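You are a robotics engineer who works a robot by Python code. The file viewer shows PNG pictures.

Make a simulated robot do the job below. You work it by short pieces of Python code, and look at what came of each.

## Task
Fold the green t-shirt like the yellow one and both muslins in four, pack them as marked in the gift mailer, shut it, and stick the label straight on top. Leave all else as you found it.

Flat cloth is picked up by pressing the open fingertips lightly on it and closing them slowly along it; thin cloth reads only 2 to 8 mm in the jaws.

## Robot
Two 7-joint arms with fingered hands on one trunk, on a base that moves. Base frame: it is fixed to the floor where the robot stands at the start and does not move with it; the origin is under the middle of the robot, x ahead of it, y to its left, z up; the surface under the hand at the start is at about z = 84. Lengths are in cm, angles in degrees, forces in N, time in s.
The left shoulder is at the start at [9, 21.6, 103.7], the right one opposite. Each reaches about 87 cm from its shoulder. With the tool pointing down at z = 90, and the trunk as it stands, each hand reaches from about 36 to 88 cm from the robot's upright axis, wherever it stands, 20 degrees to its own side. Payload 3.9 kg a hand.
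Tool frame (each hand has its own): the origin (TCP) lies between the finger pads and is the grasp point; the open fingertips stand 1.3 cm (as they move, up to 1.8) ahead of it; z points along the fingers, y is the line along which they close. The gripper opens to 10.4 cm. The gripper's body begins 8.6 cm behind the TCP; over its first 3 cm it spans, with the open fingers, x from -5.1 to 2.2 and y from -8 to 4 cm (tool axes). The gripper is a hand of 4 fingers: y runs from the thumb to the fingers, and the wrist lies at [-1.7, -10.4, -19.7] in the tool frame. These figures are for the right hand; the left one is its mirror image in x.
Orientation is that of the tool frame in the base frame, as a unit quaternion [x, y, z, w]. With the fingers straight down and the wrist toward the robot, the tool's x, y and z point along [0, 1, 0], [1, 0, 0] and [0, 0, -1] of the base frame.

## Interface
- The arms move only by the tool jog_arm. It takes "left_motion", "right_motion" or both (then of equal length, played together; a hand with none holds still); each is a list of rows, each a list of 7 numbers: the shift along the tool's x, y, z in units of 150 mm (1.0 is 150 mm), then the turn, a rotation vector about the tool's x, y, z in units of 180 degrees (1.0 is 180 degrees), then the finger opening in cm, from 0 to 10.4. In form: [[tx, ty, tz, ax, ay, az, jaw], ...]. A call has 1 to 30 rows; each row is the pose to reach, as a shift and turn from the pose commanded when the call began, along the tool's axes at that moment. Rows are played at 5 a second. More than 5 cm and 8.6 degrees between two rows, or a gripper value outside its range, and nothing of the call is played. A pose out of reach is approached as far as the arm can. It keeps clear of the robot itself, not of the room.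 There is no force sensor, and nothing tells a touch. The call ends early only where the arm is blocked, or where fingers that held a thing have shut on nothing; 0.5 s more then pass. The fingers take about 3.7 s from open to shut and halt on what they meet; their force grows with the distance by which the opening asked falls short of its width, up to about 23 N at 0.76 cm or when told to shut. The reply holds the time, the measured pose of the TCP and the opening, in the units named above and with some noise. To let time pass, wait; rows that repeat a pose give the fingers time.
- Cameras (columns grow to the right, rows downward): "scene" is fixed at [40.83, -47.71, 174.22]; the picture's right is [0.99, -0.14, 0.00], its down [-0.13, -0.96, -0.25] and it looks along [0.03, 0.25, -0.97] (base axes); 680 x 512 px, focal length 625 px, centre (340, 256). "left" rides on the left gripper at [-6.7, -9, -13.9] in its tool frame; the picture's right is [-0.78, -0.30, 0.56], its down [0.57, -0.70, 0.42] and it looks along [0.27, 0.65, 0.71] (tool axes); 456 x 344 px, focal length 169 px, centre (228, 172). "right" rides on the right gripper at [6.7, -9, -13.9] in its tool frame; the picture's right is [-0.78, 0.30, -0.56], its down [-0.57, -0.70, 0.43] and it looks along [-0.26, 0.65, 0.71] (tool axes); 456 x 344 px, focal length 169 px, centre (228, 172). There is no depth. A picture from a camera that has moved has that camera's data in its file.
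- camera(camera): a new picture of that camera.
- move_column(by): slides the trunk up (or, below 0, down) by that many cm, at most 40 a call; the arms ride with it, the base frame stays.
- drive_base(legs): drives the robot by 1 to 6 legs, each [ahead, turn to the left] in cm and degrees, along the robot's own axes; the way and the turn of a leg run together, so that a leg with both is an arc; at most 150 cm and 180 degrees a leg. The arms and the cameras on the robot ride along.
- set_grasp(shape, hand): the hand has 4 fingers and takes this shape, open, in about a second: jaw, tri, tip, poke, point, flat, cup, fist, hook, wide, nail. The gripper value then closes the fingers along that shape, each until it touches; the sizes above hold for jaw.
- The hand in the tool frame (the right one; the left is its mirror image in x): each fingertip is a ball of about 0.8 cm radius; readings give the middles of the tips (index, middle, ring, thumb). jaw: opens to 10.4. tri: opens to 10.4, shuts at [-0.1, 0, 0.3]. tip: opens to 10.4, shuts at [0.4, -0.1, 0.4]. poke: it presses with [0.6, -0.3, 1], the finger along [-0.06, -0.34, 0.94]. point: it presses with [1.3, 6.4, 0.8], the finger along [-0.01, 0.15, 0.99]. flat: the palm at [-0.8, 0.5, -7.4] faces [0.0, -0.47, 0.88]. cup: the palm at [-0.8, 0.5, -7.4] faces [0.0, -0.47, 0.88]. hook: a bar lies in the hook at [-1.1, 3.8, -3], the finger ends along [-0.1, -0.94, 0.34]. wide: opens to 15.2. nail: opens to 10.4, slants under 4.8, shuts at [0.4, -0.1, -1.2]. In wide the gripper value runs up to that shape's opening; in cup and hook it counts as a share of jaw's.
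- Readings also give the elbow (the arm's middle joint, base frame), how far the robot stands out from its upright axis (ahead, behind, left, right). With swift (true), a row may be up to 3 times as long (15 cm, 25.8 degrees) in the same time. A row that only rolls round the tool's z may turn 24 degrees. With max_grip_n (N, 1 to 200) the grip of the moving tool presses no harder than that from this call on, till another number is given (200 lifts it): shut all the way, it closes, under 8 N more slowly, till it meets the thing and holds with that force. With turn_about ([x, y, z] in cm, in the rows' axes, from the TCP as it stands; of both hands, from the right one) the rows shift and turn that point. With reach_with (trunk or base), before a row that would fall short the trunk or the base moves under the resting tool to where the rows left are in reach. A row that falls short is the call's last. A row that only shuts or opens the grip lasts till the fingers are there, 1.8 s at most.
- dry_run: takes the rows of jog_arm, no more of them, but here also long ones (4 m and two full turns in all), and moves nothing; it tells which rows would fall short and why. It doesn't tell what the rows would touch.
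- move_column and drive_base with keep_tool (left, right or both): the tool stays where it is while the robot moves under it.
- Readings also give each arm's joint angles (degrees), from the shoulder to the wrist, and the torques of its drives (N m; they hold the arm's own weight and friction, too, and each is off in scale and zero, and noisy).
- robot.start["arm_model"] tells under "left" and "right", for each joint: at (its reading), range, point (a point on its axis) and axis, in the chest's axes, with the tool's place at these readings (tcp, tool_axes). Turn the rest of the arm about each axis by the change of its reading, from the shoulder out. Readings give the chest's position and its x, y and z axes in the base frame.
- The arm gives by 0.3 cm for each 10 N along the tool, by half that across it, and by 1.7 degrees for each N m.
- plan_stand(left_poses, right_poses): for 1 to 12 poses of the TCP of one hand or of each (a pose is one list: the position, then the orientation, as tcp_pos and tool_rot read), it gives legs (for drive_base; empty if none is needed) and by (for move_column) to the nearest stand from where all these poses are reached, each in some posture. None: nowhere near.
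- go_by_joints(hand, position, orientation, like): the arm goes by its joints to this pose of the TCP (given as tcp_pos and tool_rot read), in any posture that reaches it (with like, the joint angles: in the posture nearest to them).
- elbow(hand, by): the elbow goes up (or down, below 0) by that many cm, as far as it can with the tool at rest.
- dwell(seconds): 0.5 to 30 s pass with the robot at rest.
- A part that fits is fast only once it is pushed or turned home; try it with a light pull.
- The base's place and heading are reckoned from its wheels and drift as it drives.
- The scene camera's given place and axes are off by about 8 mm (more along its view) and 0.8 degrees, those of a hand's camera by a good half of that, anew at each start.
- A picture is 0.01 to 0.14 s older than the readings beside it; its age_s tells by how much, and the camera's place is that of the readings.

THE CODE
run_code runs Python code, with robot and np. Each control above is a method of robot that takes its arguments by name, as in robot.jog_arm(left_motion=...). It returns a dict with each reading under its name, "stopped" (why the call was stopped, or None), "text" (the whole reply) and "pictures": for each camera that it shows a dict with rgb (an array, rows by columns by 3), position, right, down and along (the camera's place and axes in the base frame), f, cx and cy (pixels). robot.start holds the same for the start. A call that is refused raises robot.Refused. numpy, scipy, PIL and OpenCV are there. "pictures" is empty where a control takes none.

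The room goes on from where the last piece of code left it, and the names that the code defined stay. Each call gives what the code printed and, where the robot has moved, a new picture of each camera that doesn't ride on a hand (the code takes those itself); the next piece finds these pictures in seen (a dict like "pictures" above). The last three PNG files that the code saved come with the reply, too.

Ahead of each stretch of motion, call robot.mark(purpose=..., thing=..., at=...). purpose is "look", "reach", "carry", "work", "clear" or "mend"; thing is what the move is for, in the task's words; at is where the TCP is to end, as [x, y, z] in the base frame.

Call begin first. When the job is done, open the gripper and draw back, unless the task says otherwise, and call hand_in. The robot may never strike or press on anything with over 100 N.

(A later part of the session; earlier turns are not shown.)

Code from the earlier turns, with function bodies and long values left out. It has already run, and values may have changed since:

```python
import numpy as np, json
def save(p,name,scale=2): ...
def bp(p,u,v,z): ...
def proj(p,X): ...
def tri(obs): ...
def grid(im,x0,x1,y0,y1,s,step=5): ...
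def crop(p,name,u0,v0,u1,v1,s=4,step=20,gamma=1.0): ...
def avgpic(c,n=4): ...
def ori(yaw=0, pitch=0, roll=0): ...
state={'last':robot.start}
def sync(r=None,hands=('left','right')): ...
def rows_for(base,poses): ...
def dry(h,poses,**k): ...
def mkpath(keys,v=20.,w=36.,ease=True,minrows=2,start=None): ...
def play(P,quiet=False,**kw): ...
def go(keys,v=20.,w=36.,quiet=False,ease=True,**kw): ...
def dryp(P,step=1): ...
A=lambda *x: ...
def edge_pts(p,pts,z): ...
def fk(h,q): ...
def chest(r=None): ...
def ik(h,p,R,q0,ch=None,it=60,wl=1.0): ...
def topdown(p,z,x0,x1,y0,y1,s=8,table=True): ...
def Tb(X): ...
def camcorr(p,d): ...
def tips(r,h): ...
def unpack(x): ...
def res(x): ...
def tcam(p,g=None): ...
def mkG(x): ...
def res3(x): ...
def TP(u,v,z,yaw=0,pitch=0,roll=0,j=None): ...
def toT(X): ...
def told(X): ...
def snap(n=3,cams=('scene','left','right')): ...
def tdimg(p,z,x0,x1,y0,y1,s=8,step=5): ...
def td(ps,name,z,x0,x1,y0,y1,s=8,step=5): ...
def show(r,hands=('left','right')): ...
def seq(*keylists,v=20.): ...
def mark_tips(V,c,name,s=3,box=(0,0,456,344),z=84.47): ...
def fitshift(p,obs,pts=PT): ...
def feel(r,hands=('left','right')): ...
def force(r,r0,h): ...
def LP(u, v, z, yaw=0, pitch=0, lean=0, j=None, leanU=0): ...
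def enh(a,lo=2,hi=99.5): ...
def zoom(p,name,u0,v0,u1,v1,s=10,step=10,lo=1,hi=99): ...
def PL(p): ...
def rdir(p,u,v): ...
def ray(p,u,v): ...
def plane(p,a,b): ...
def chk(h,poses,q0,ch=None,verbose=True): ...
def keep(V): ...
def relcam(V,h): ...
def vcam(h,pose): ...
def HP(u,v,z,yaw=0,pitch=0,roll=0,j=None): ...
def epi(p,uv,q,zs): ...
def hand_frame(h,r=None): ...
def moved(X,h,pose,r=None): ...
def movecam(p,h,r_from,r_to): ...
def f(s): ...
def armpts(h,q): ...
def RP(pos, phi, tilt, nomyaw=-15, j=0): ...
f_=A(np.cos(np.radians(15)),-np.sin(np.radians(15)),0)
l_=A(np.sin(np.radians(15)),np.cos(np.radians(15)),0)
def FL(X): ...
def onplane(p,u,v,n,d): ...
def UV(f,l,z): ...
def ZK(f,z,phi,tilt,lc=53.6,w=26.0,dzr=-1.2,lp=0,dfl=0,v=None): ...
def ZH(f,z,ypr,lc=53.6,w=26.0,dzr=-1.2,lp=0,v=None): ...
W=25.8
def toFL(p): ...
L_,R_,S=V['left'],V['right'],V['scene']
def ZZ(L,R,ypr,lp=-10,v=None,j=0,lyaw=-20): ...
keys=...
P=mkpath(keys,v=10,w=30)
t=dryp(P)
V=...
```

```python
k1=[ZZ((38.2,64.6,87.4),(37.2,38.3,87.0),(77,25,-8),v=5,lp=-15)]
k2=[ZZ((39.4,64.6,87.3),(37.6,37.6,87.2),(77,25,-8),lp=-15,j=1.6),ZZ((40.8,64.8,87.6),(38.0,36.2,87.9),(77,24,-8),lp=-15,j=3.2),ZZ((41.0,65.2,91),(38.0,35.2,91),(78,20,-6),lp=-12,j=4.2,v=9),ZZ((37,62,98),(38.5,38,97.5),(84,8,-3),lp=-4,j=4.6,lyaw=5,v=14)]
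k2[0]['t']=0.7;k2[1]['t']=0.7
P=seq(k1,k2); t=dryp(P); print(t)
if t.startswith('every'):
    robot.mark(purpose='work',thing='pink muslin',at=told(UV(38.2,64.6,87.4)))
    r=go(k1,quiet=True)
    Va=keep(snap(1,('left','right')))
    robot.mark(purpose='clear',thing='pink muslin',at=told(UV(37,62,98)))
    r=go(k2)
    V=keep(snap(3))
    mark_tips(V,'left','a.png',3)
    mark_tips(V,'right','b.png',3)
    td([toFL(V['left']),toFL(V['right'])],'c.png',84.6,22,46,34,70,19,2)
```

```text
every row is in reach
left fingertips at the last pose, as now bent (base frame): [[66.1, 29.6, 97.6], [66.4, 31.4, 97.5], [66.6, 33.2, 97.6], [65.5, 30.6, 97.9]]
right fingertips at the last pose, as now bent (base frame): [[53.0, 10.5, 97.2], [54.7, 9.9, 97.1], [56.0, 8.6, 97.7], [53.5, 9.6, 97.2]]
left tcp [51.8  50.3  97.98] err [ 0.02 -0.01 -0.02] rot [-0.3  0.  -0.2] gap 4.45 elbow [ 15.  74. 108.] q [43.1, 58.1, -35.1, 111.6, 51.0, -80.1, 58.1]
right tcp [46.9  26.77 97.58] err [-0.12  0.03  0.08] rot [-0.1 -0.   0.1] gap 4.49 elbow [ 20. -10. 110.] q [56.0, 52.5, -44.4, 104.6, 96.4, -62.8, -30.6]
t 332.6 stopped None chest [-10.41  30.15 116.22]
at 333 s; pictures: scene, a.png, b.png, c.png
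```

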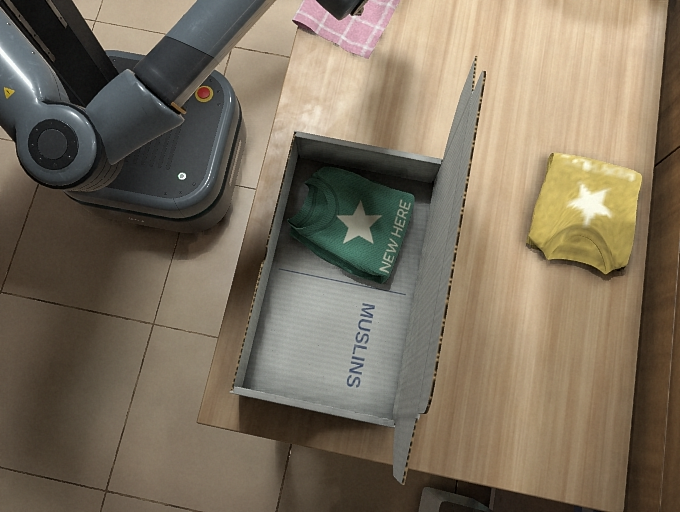

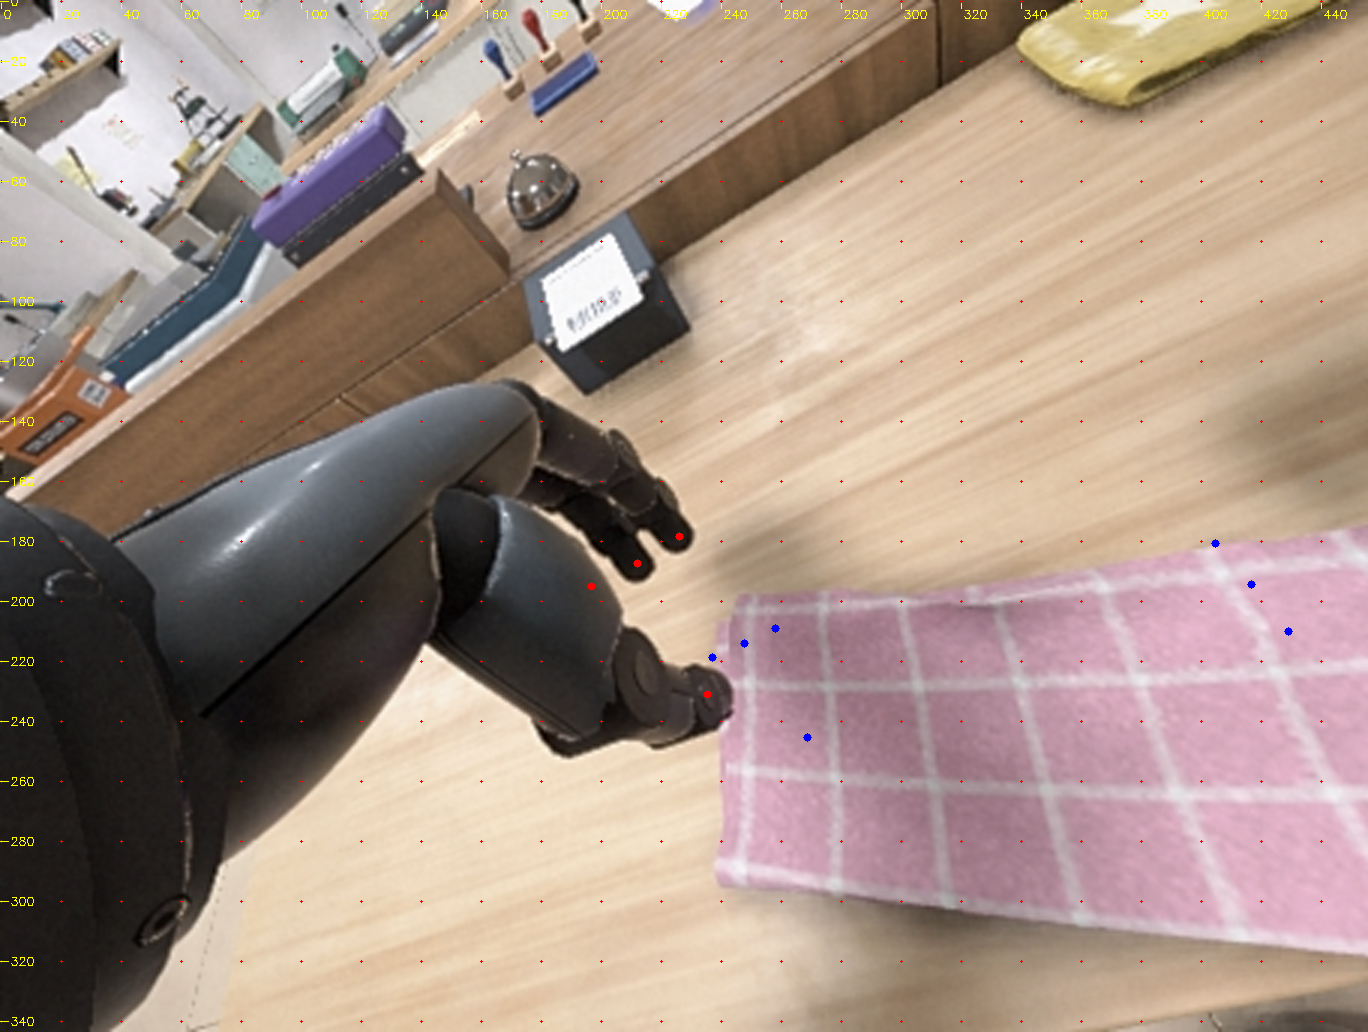

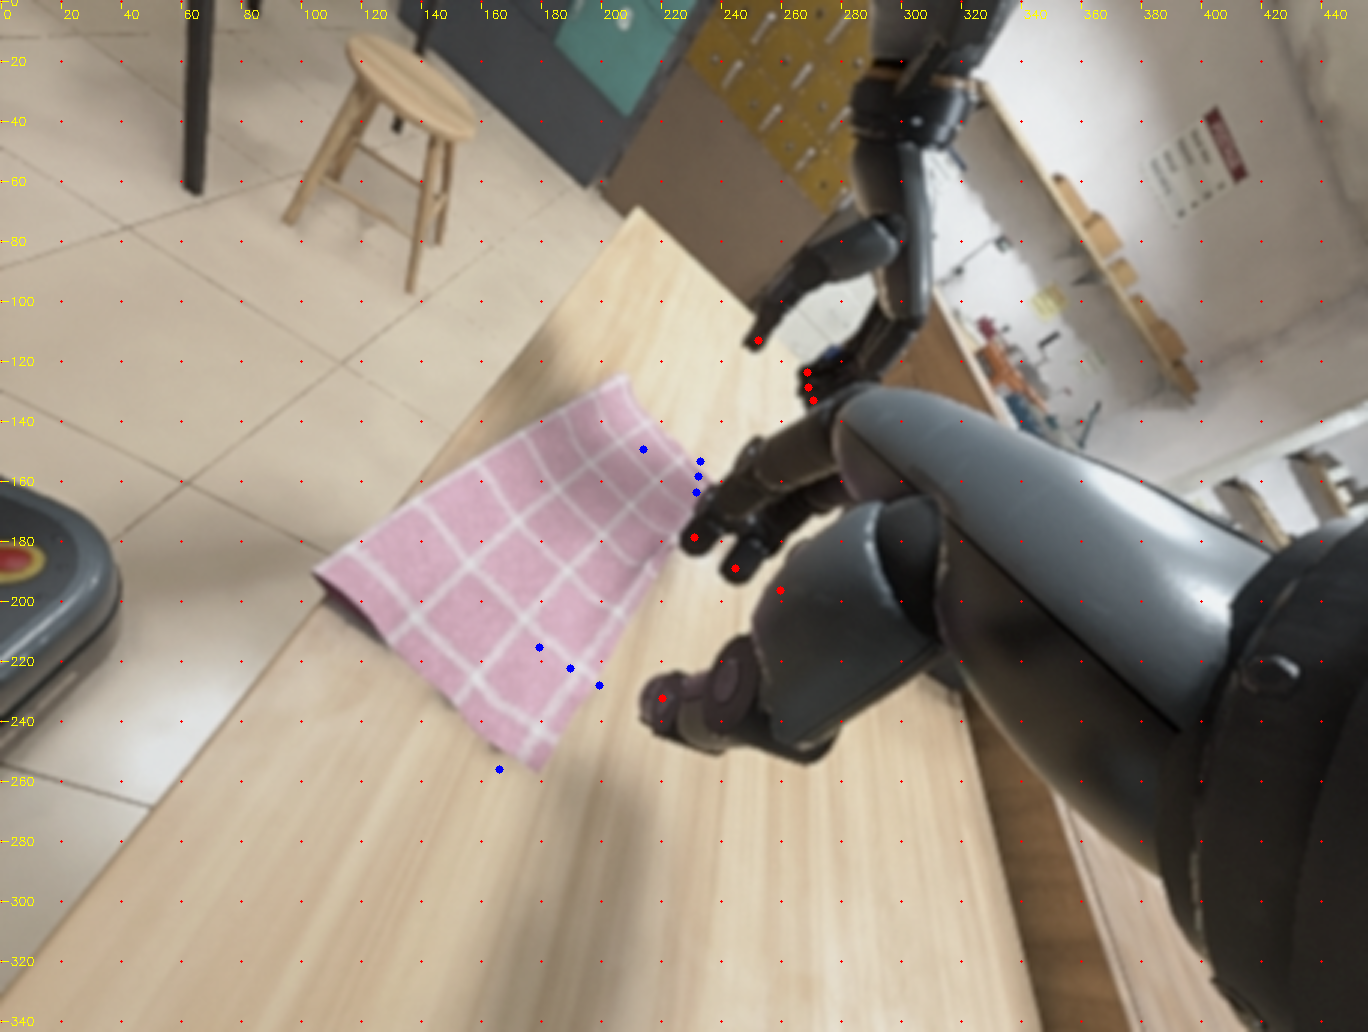

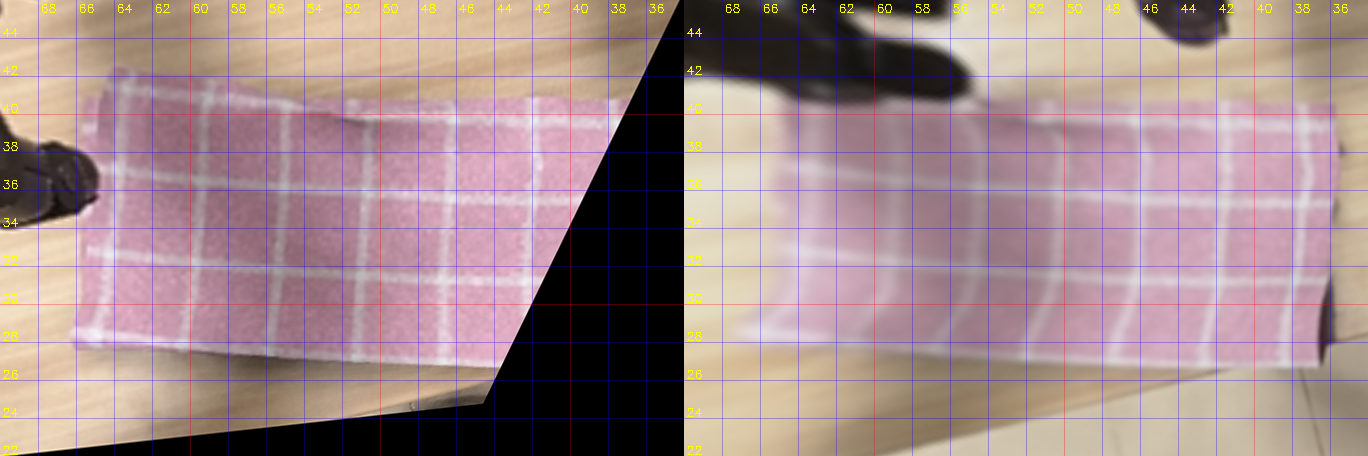

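```python
r=state['last']
def MP(c,nom,z,half=4.4,toe=24,lean=3,pitch=2,j=None,dzr=0,toeR=None):
    # pair of hands side by side about centre c (U,V), facing nom
    a=np.radians(nom); lat=A(-np.sin(a),np.cos(a),0); c=A(c[0],c[1],z)
    return dict(left=HP(*(c+half*lat),nom-toe,pitch,-lean,j),right=HP(*(c-half*lat+A(0,0,dzr)),nom+(toe if toeR is None else toeR),pitch,lean,j))
cP=UV(34.0,51.0,0)
keys=[MP(cP,73,96,half=6,j=4.6),MP(cP,73,89,j=4.6),]
keys[1]['v']=10
P=mkpath(keys,v=14); print(dryp(P))
chk('left',[k['left'] for k in keys],r['left_joint angles']); chk('right',[k['right'] for k in keys],r['right_joint angles'])
k=keys[-1]; print(vcam('left',k['left'])['position'],vcam('right',k['right'])['position'],np.linalg.norm(vcam('left',k['left'])['position']-vcam('right',k['right'])['position']))
print([round(float(np.linalg.norm(vcam('left',a_)['position']-vcam('right',b_)['position'])),1) for a_,b_ in zip(P['left'],P['right'])])
print(dryp(mkpath(keys+[MP(cP,73,85.3,j=4.6)])))
print([ (k_,r[k_]) for k_ in r if 'stand' in k_ or 'out' in k_ or 'base' in k_])
S=V['scene']
for uv in [(243,150),(232,75),(225,220),(190,232)]: print([bp(S,*uv,z).round(0).tolist() for z in (10,20,30)])
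```

```text
every row is in reach
left fingertips at the last pose, as now bent (base frame): [[56.7, 26.3, 88.7], [55.7, 28.1, 88.6], [54.7, 30.0, 88.9], [50.9, 24.1, 88.6]]
right fingertips at the last pose, as now bent (base frame): [[60.2, 23.7, 88.8], [62.3, 23.2, 88.7], [64.4, 22.8, 89.0], [59.9, 17.4, 88.7]]
left [40. 42. 96.] e 0.00 [  68.   55.  -72.  130.   50. -113.  132.] elbow [ 21.  69. 114.]
left [42. 42. 89.] e 0.00 [  58.   48.  -73.  122.   37. -110.  129.] elbow [ 21.  68. 108.]
right [52. 39. 96.] e 0.00 [ 77.  22. -53.  61. 101. -76. -48.] elbow [ 27.   7. 113.]
right [50. 39. 89.] e 0.01 [ 70.  21. -56.  64.  98. -70. -49.] elbow [ 27.   7. 109.]
[ 40.2   30.49 102.79] [ 45.06  28.6  102.93] 5.221645501691328
[27.9, 24.1, 19.2, 15.1, 12.1, 10.2, 9.2, 8.8, 8.5, 8.1, 7.7, 7.1, 6.2, 5.5, 5.2]
every row is in reach
left fingertips at the last pose, as now bent (base frame): [[56.7, 26.3, 85.0], [55.7, 28.1, 84.9], [54.7, 30.0, 85.2], [50.9, 24.1, 84.9]]
right fingertips at the last pose, as now bent (base frame): [[60.2, 23.6, 85.1], [62.3, 23.2, 85.0], [64.4, 22.8, 85.3], [59.9, 17.4, 85.0]]
[("left joints allow a turn about the tool's z of", [140.0, -140.0]), ("right joints allow a turn about the tool's z of", [180.0, -150.0]), ('stands out', [69.0, 24.0, 51.0, 48.0])]
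[[14.0, 35.0, 10.0], [17.0, 31.0, 20.0], [19.0, 27.0, 30.0]]
[[6.0, 58.0, 10.0], [9.0, 52.0, 20.0], [12.0, 47.0, 30.0]]
[[14.0, 14.0, 10.0], [17.0, 11.0, 20.0], [19.0, 8.0, 30.0]]
[[6.0, 9.0, 10.0], [9.0, 6.0, 20.0], [12.0, 4.0, 30.0]]
at 333 s; pictures: scene
```

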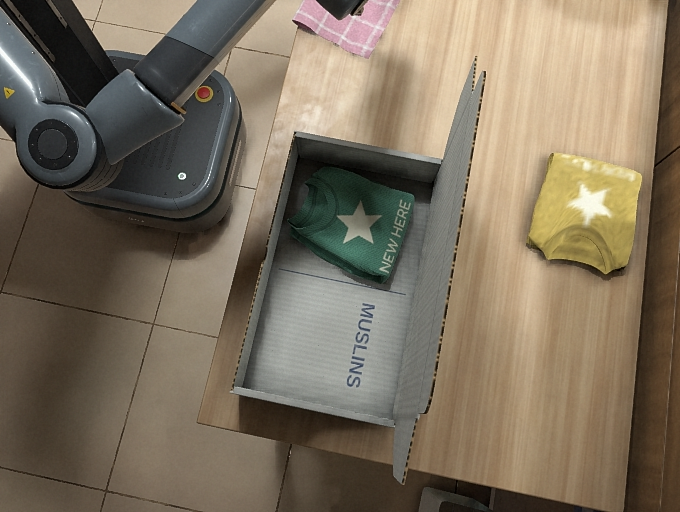

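```python
cP=UV(33.9,51.0,0)
def MPp(z,j,dzr=-0.3): return MP(cP,73,z,half=4.4,toe=26,lean=4,pitch=1,j=j,dzr=dzr)
keys=[MP(cP,73,95,half=6.5,toe=26,lean=4,j=4.6),MPp(88.5,4.6),MPp(85.5,4.6)]
keys[1]['v']=10; keys[2]['v']=5
P=mkpath(keys,v=14); t=dryp(P); print(t)
print([round(float(np.linalg.norm(vcam('left',a_)['position']-vcam('right',b_)['position'])),1) for a_,b_ in zip(P['left'],P['right'])])
if t.startswith('every'):
    robot.mark(purpose='reach',thing='pink muslin',at=told(UV(29.5,51,85.5)))
    r=play(P); feel(r)
    V=keep(snap(2,('left','right')))
    mark_tips(V,'left','a.png',3)
    mark_tips(V,'right','b.png',3)
```

```text
every row is in reach
left fingertips at the last pose, as now bent (base frame): [[56.7, 26.2, 85.2], [55.7, 28.1, 85.1], [54.8, 30.0, 85.3], [50.8, 24.3, 85.1]]
right fingertips at the last pose, as now bent (base frame): [[60.0, 23.7, 85.0], [62.1, 23.3, 84.8], [64.2, 23.0, 85.1], [59.9, 17.4, 84.9]]
[27.8, 23.8, 19.0, 15.3, 12.9, 11.7, 11.2, 10.9, 10.4, 9.3, 8.0, 6.8, 6.3, 6.3, 6.3, 6.3, 6.3, 6.3]
left tcp [41.74 41.74 85.48] err [ 0.   -0.04 -0.02] rot [-0.1  0.1 -0. ] gap 4.47 elbow [ 21.  69. 109.] q [60.4, 50.4, -80.5, 121.4, 36.1, -102.3, 132.2]
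right tcp [50.09 39.24 85.3 ] err [-0.06  0.04  0.1 ] rot [ 0.1 -0.2 -0.2] gap 4.49 elbow [ 26.   9. 108.] q [69.6, 16.6, -56.7, 57.1, 98.0, -70.6, -54.6]
t 336.5 stopped None chest [-10.43  30.16 116.07]
left z 85.48 err -0.02 rot [-0.1  0.1 -0. ] gap 4.47 [[-1.02, 2.88, 0.37], [1.07, 2.98, 0.35], [3.21, 3.17, 0.04], [0.02, -3.08, 0.34]] [12.34, 2.66, 5.53, 4.04, -1.33, -0.53, 0.09]
right z 85.30 err 0.10 rot [ 0.1 -0.2 -0.2] gap 4.49 [[0.97, 3.05, 0.41], [-1.15, 2.98, 0.35], [-3.22, 3.11, -0.06], [0.03, -3.23, 0.32]] [19.23, 2.05, 7.08, 3.75, -0.13, 0.25, -0.14]
at 337 s; pictures: scene, a.png, b.png
```

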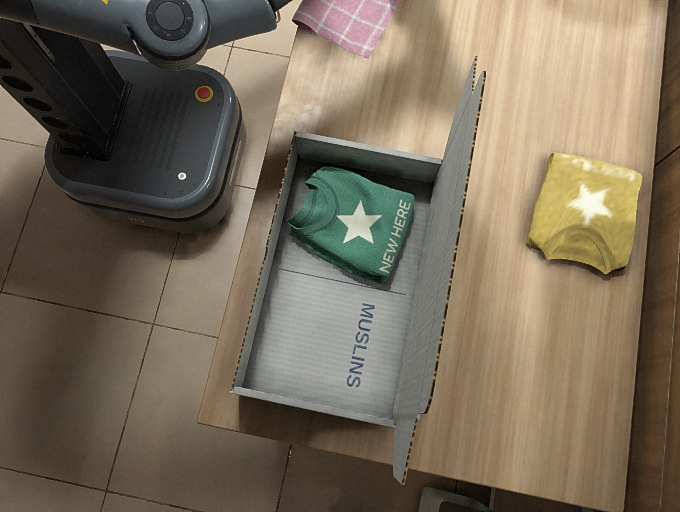

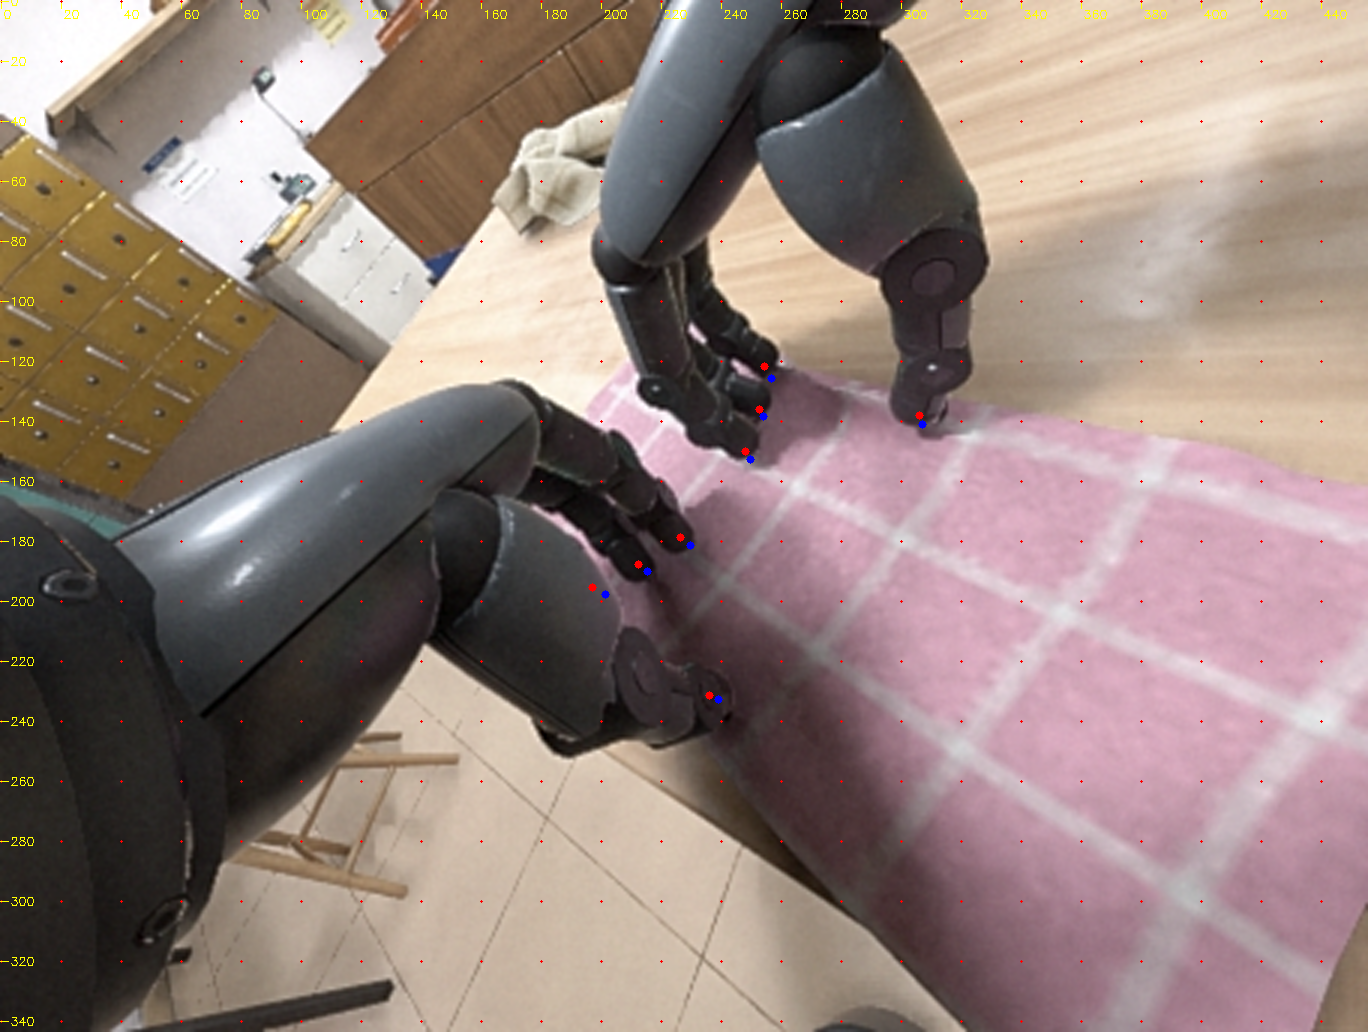

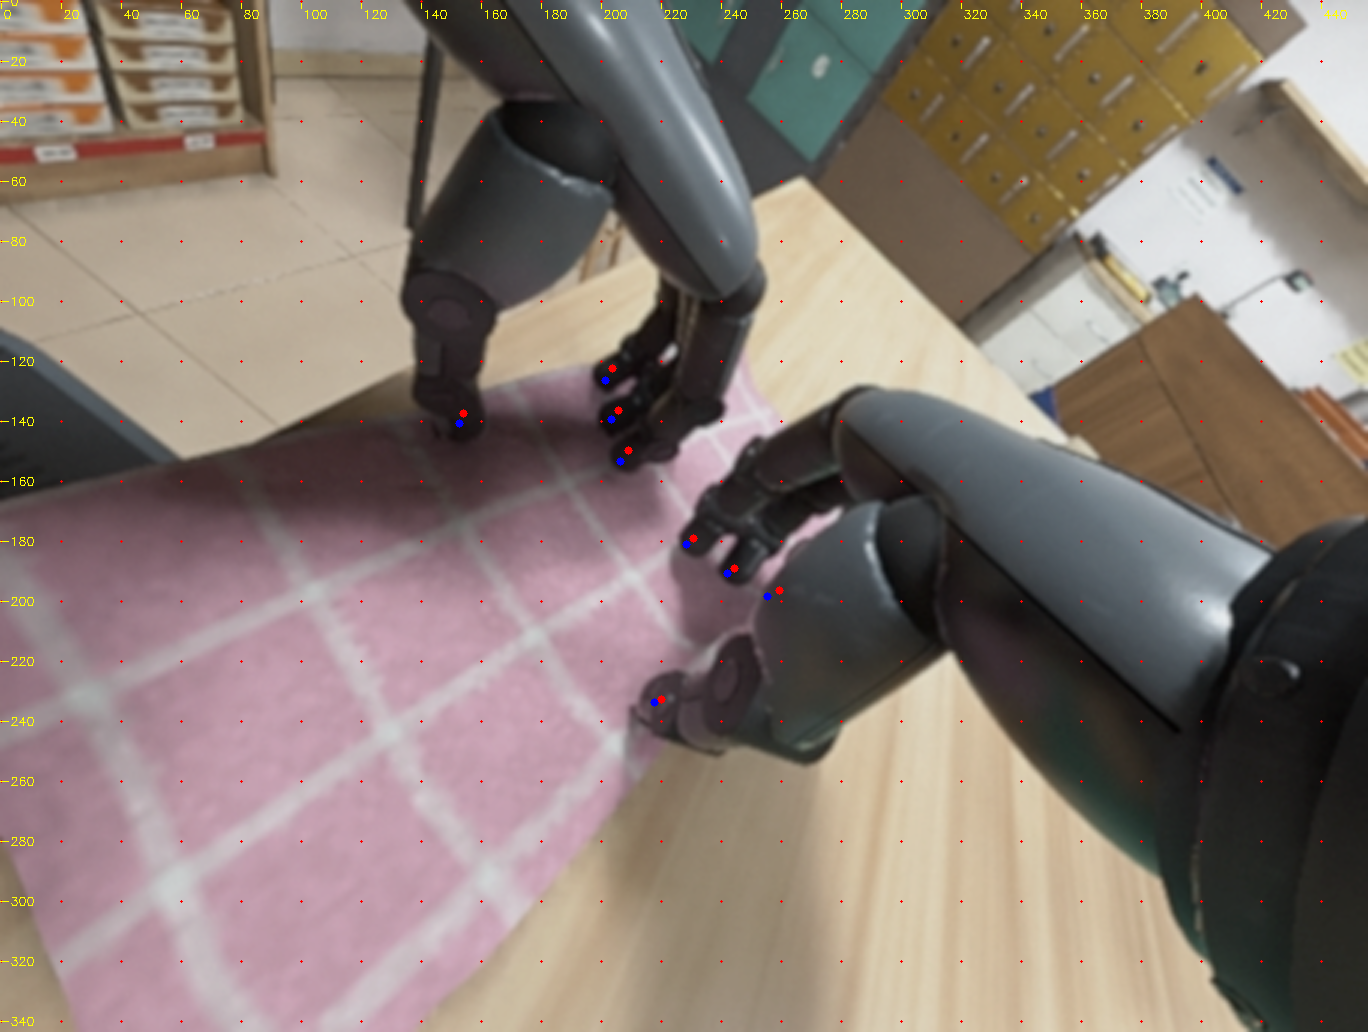

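```python
robot.mark(purpose='reach',thing='pink muslin',at=told(UV(29.5,51,85.1)))
r=go([dict(MPp(85.12,4.6,-0.3),t=0.3)],quiet=True,ease=False); feel(r)
```

```text
left z 85.44 err 0.32 rot [ 0.  -0.1 -0. ] gap 4.56 [[-1.02, 2.88, 0.37], [1.07, 2.98, 0.35], [3.21, 3.17, 0.04], [0.02, -3.08, 0.34]] [10.88, 2.96, 4.84, 3.29, -0.65, 0.07, 0.01]
right z 84.93 err 0.11 rot [ 0.1 -0.3 -0.2] gap 4.49 [[0.97, 3.05, 0.41], [-1.15, 2.98, 0.35], [-3.22, 3.11, -0.06], [0.03, -3.23, 0.32]] [19.13, 2.13, 7.03, 4.21, -0.05, 0.16, -0.1]
at 337 s; pictures: scene
```

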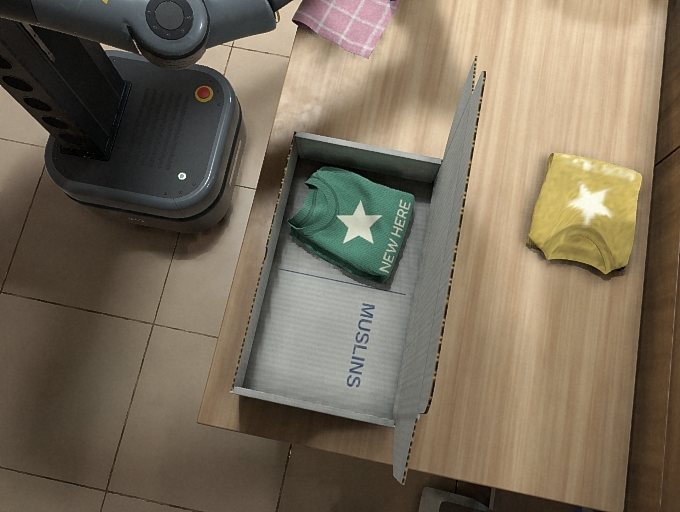

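```python
r=go([dict(MPp(85.17,4.6,-0.77),t=0.3)],quiet=True,ease=False); feel(r)
```

```text
left z 85.43 err 0.26 rot [ 0.  -0.1 -0. ] gap 4.59 [[-1.02, 2.88, 0.37], [1.13, 3.15, 0.38], [3.21, 3.17, 0.04], [0.02, -3.08, 0.34]] [11.16, 2.74, 4.53, 3.84, -0.69, -0.22, -0.04]
right z 84.81 err 0.41 rot [ 0.2 -0.4 -0.2] gap 4.51 [[0.97, 3.05, 0.41], [-1.15, 2.98, 0.35], [-3.22, 3.11, -0.06], [-0.02, -3.04, 0.31]] [16.27, 2.47, 4.99, 3.56, -0.18, 0.03, -0.12]
at 338 s; pictures: scene
```

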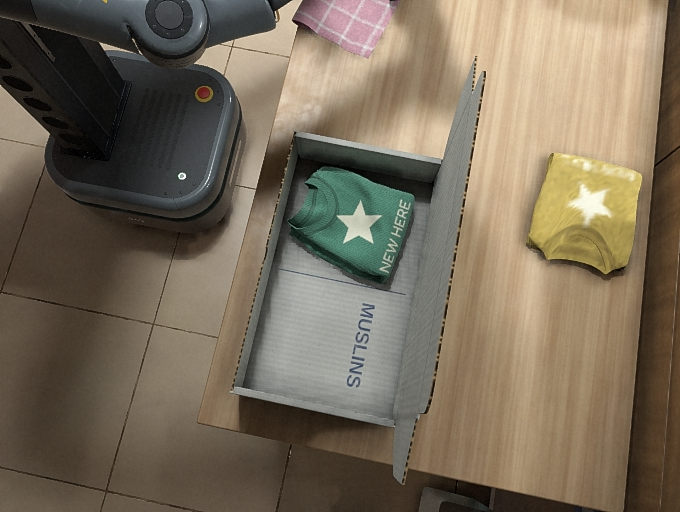

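```python
r=go([dict(MPp(85.17,0,-0.72),t=2.1),dict(MPp(85.17,0,-0.72),t=0.35)],quiet=True,ease=False); feel(r)
robot.mark(purpose='work',thing='pink muslin',at=told(UV(29.5,51,91)))
r=go([dict(MPp(91,0,-0.6),v=9)]); feel(r)
V=keep(snap(2))
mark_tips(V,'left','a.png',3)
mark_tips(V,'right','b.png',3)
```

```text
left z 85.38 err 0.21 rot [-0.2  0.  -0. ] gap 0.53 [[-0.82, 0.99, 0.42], [1.12, 0.98, 0.36], [2.99, 0.45, 0.07], [0.01, -0.01, -0.06]] [10.86, 2.3, 4.73, 4.24, -0.43, -0.25, -0.02]
right z 84.77 err 0.32 rot [-0.  -0.3 -0.3] gap 0.56 [[0.72, 1.11, 0.39], [-1.06, 1.13, 0.29], [-3.06, 0.58, 0.12], [0.08, -0.28, 0.09]] [16.98, 3.6, 5.36, 2.4, -0.84, 0.03, -0.17]
left tcp [41.76 41.75 90.97] err [ 0.02 -0.02 -0.03] rot [ 0.   0.2 -0. ] gap 0.31 elbow [ 21.  69. 112.] q [64.0, 52.8, -75.3, 125.5, 42.5, -106.7, 130.4]
right tcp [50.16 39.15 90.45] err [ 0.01 -0.05  0.05] rot [-0.  -0.2 -0.1] gap 0.48 elbow [ 27.   7. 110.] q [72.1, 19.6, -54.4, 61.8, 98.7, -73.9, -50.0]
t 343.2 stopped None chest [-10.38  30.17 116.12]
left z 90.97 err -0.03 rot [ 0.   0.2 -0. ] gap 0.31 [[-0.77, 0.88, 0.38], [1.08, 0.99, 0.36], [2.97, 0.39, 0.11], [0.15, -0.05, -0.06]] [12.91, 2.94, 6.14, 3.15, -1.43, -0.64, -0.06]
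right z 90.45 err 0.05 rot [-0.  -0.2 -0.1] gap 0.48 [[0.85, 1.01, 0.38], [-1.1, 0.99, 0.29], [-2.91, 0.52, -0.02], [0.08, -0.28, 0.09]] [19.55, 2.59, 7.71, 3.43, -0.07, 0.19, -0.16]
at 343 s; pictures: scene, a.png, b.png
```

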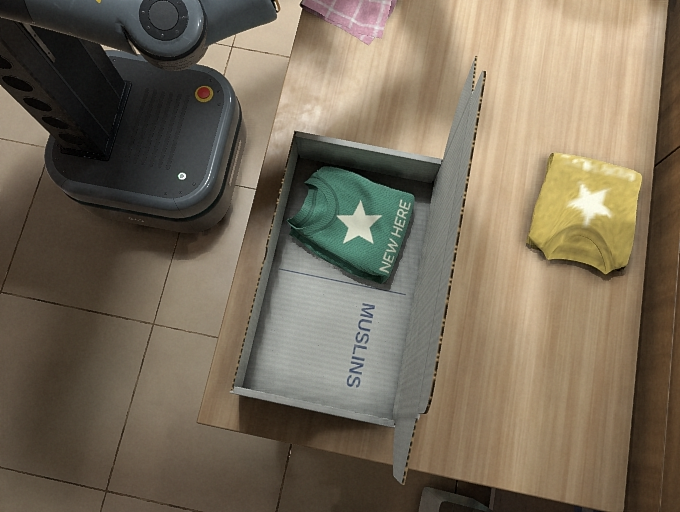

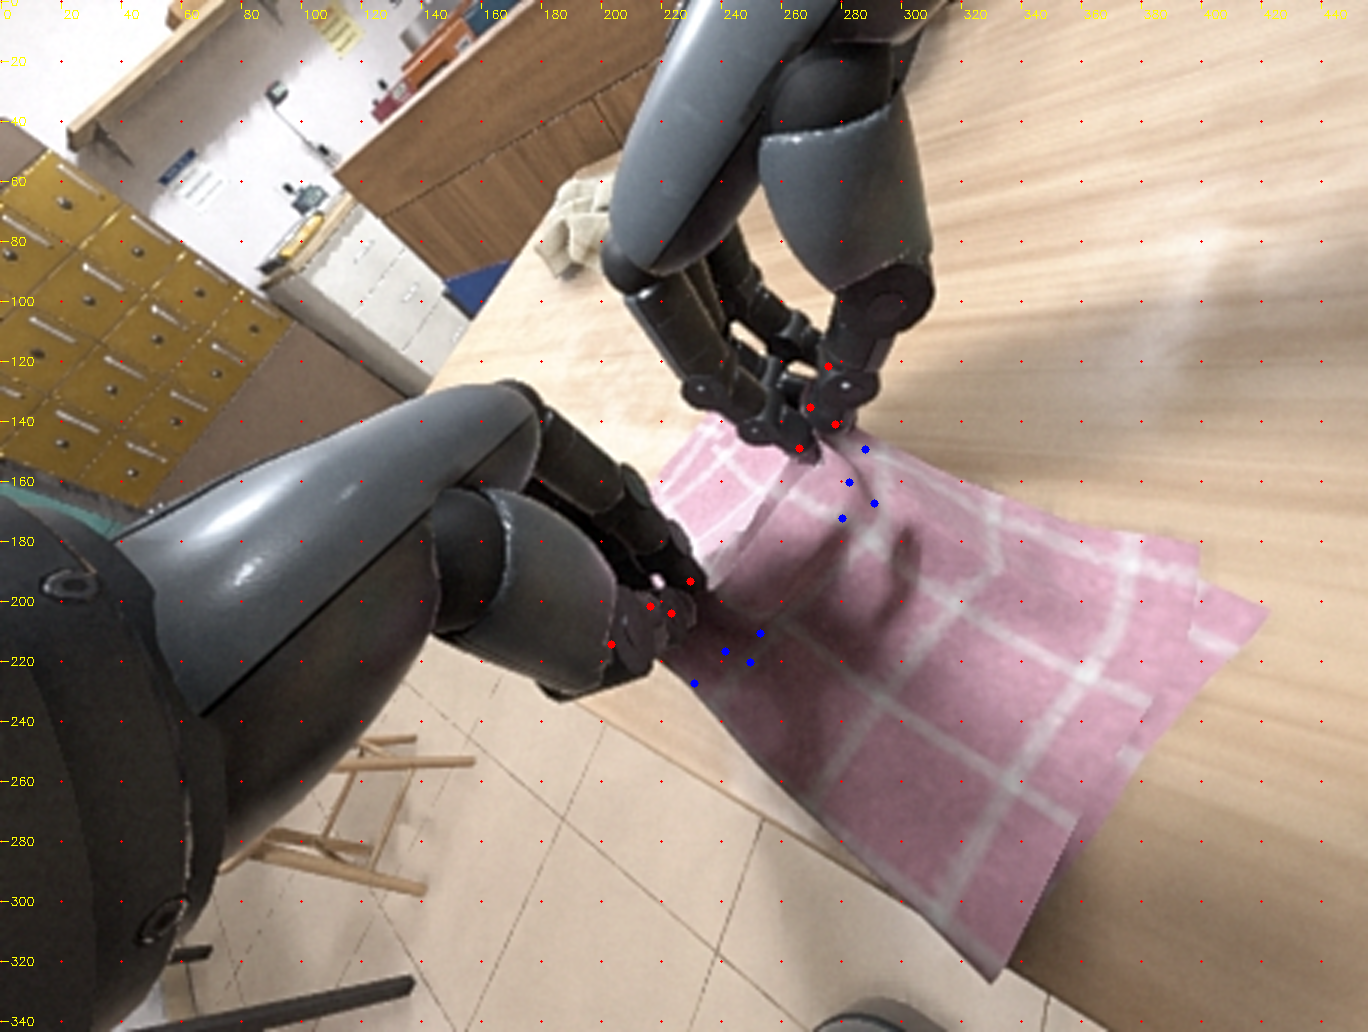

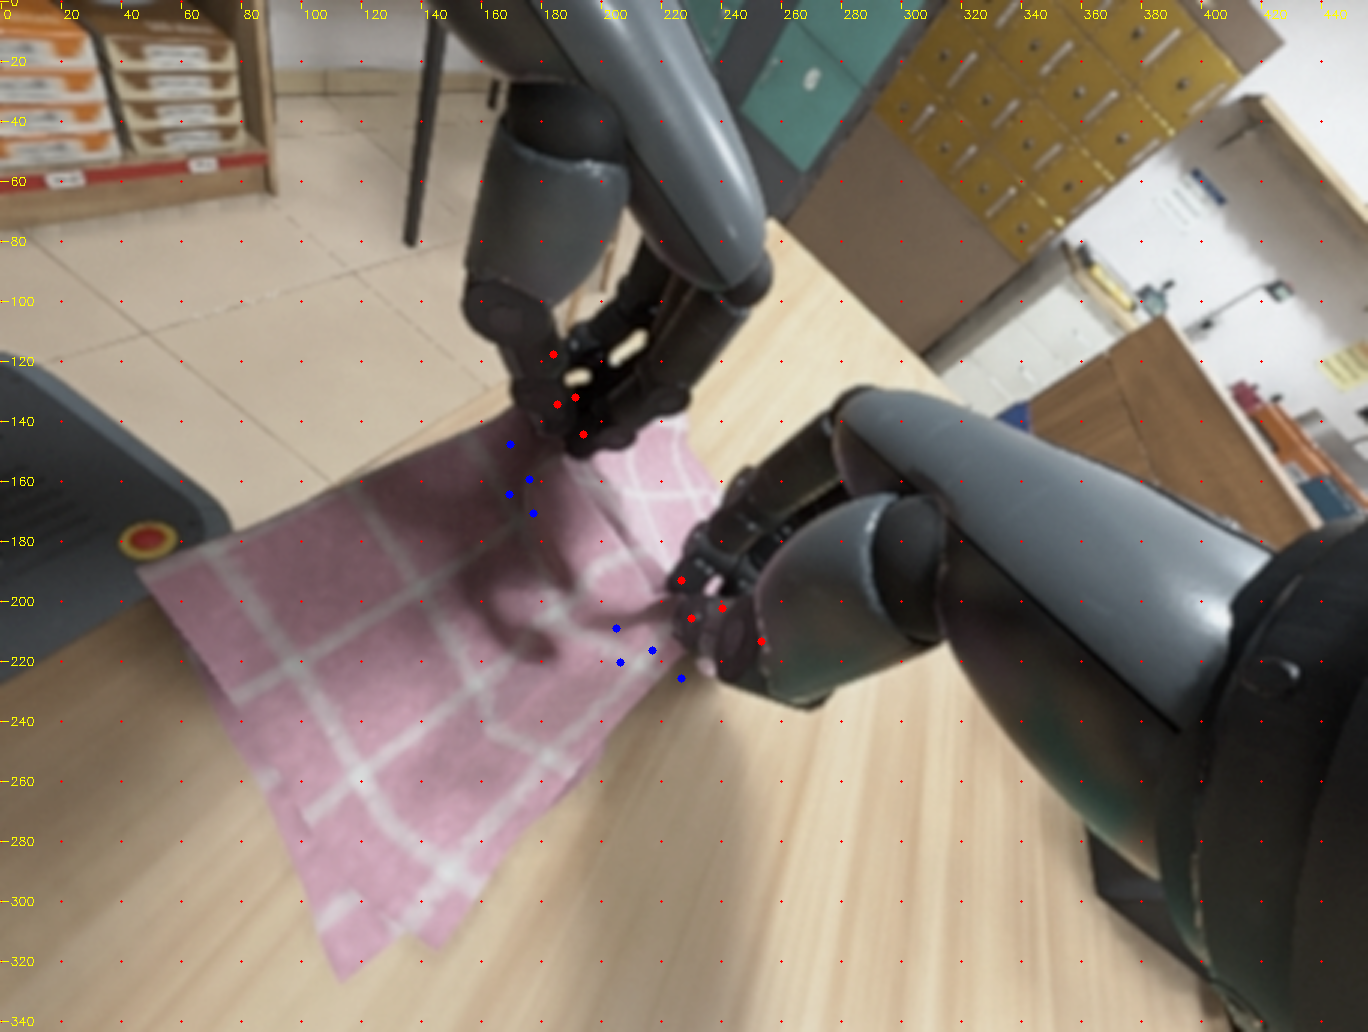

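```python
V=keep(snap(6))
L_,R_,S=V['left'],V['right'],V['scene']
zoom(R_,'a.png',140,170,260,300,8)
zoom(L_,'b.png',250,120,430,240,6)
for nm,a_,b_ in [('lowB',(422.5,202.5),(113,327)),('topC',(399,182),(147,316)),('foldR',(330,327),(46,189)),('x1',(376,188),(150,291)),('x2',(330,175),(182,251))]:
    X,e=tri([(L_,*a_),(R_,*b_)]); print(nm,FL(X),e, FL(bp(L_,*a_,84.5)))
zoom(S,'c.png',280,0,420,70,8)
```

```text
lowB [39.61 38.46 84.78] [array([1.2, 0.5]), array([ 1. , -0.9])] [39.74 38.51 84.5 ]
topC [41.11 40.46 84.2 ] [array([0.4, 0.2]), array([ 0.4, -0.3])] [40.96 40.48 84.5 ]
foldR [26.47 39.7  84.28] [array([-0.3, -0.3]), array([-0.4,  0.1])] [26.51 39.68 84.5 ]
x1 [39.73 41.68 84.19] [array([0.9, 0.4]), array([ 0.8, -0.6])] [39.6  41.74 84.5 ]
x2 [38.92 45.7  85.23] [array([0.4, 0.3]), array([ 0.4, -0.3])] [39.24 45.96 84.5 ]
at 343 s; pictures: a.png, b.png, c.png
```

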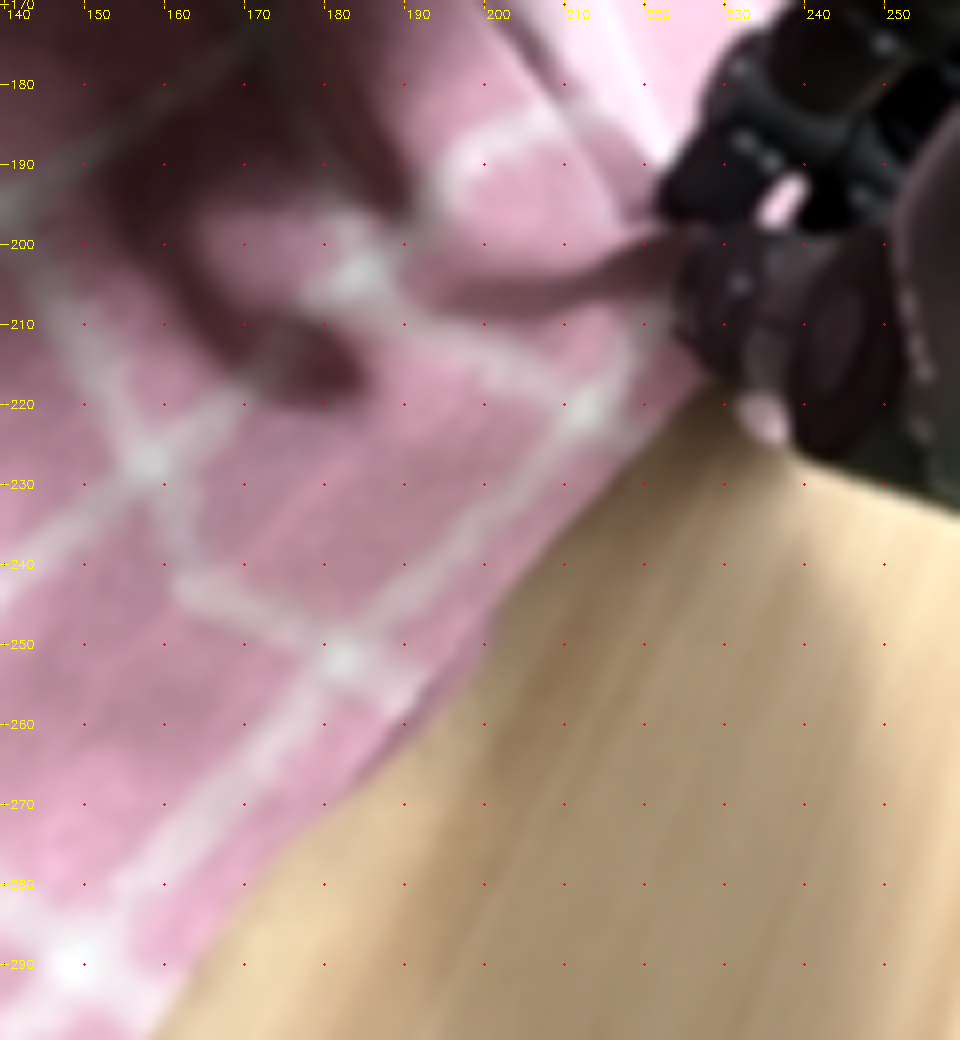

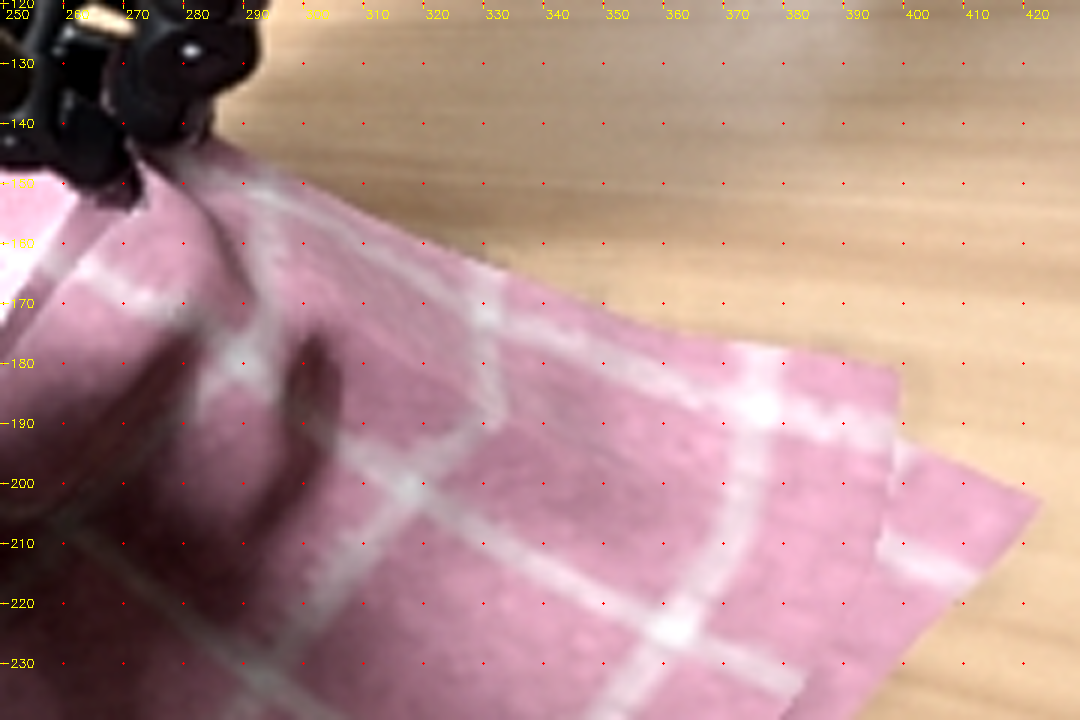

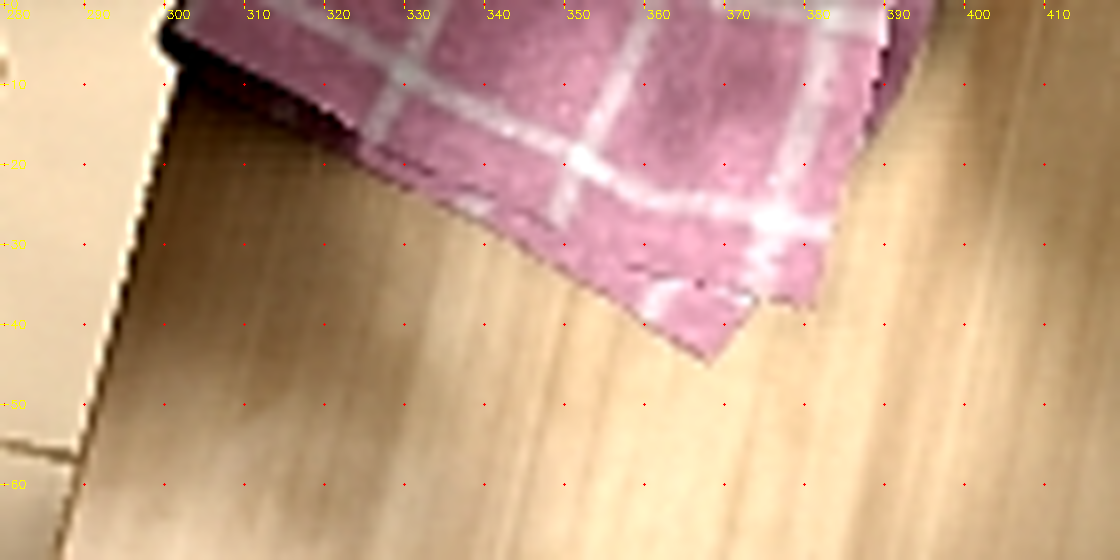

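```python
def edge3d(p,uv,q,poly):
    best=None
    for a_,b_ in zip(poly[:-1],poly[1:]):
        for s in np.linspace(0,1,41):
            x=np.array(a_)*(1-s)+np.array(b_)*s; X,e=tri([(p,*uv),(q,*x)]); m=np.abs(np.array(e)).max()
            if best is None or m<best[0]: best=(round(m,2),x.round(1),FL(X))
    return best
low=[(367.5,44.5),(375,37),(388.5,15),(394,6),(396.5,0),(399,-6)]
top=[(381.5,37.5),(386,20),(389,8),(390.5,0),(393,-15)]
for uv in [(137,311),(184,266.5),(195,257.5),(201,247)]: print('low',uv,edge3d(R_,uv,S,low))
for uv in [(147,316),(170,281),(190,259),(205,241)]: print('top',uv,edge3d(R_,uv,S,top))
print(FL(tri([(L_,295,153),(R_,212,221)])[0]))
print([FL(toT(x)).round(1) for x in tips(state['last'],'right')])
```

```text
low (137, 311) (np.float64(0.1), array([374.8,  37.2]), array([40.13, 40.07, 84.37]))
low (184, 266.5) (np.float64(0.1), array([389.2,  13.9]), array([40.38, 45.17, 84.3 ]))
low (195, 257.5) (np.float64(0.1), array([393.6,   6.7]), array([40.51, 46.55, 84.57]))
low (201, 247) (np.float64(0.0), array([395.9,   1.5]), array([40.29, 48.08, 83.94]))
top (147, 316) (np.float64(0.6), array([381.5,  37.5]), array([41.11, 40.45, 84.39]))
top (170, 281) (np.float64(0.0), array([385.1,  23.5]), array([40.46, 43.42, 83.96]))
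top (190, 259) (np.float64(0.0), array([389.4,   5.6]), array([40.05, 45.7 , 85.59]))
top (205, 241) (np.float64(0.0), array([392.2, -10.1]), array([39.57, 47.47, 87.16]))
[38.35 48.73 88.89]
[array([37.1, 51.4, 90.1]), array([38.9, 52.1, 90.1]), array([40.8, 52.5, 90.3]), array([38.4, 50.5, 90.4])]
at 343 s; pictures: none, as the robot has not moved
```

```python
def MQ(zl,zr,jl,jr,tl=40,tr=12,fl=29.6,fr=38.0,l=51.0,nom=73):
    return dict(left=HP(*UV(fl,l,zl),nom-tl,1,-4,jl),right=HP(*UV(fr,l,zr),nom+tr,1,4,jr))
keys=[dict(MQ(85.6,84.85,0,0,32,21,29.5,38.2),v=7),dict(MQ(85.6,84.62,0,4.2,38,14),t=1.6),dict(MQ(85.6,84.75,0,8.0),t=1.4)]
P=mkpath(keys); t=dryp(P); print(t)
print([round(float(np.linalg.norm(vcam('left',a_)['position']-vcam('right',b_)['position'])),1) for a_,b_ in zip(P['left'],P['right'])])
if t.startswith('every'):
    robot.mark(purpose='mend',thing='pink muslin',at=told(UV(38,51,84.75)))
    r=play(P); feel(r)
    V=keep(snap(3))
    mark_tips(V,'left','a.png',3)
    mark_tips(V,'right','b.png',3)
```

```text
every row is in reach
left fingertips at the last pose, as now bent (base frame): [[54.6, 24.9, 85.2], [54.1, 26.8, 85.2], [53.2, 28.5, 85.3], [53.4, 25.6, 85.7]]
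right fingertips at the last pose, as now bent (base frame): [[60.0, 22.1, 84.5], [61.8, 21.3, 84.5], [63.3, 20.0, 84.6], [60.2, 20.6, 84.8]]
[6.3, 6.3, 6.3, 6.3, 6.3, 6.3, 6.2, 6.2, 6.1, 6.0, 5.9, 5.9, 5.9, 5.9, 5.9, 5.9, 5.9, 5.9, 5.9, 5.9, 5.9]
left tcp [41.75 41.6  85.66] err [-0.04 -0.    0.06] rot [-0.1 -0.1 -0. ] gap 0.32 elbow [ 20.  71. 111.] q [60.7, 56.0, -82.9, 125.1, 31.4, -91.9, 121.8]
right tcp [49.84 39.43 84.81] err [-0.06 -0.    0.06] rot [ 0.1 -0.2 -0.2] gap 8.4 elbow [ 26.   5. 107.] q [65.5, 22.7, -59.8, 70.3, 90.6, -60.4, -34.7]
t 347.8 stopped None chest [-10.42  30.17 116.12]
left z 85.66 err 0.06 rot [-0.1 -0.1 -0. ] gap 0.32 [[-0.75, 0.76, 0.28], [1.08, 0.99, 0.36], [2.97, 0.39, 0.11], [0.19, 0.02, -0.13]] [11.72, 2.89, 5.76, 3.71, -1.3, -0.42, -0.03]
right z 84.81 err 0.06 rot [ 0.1 -0.2 -0.2] gap 8.4 [[1.06, 4.71, 0.42], [-1.08, 4.8, 0.34], [-3.34, 4.73, 0.16], [0.06, -5.2, 0.31]] [18.35, 2.08, 7.74, 3.6, -0.36, 0.21, -0.08]
at 348 s; pictures: scene, a.png, b.png
```

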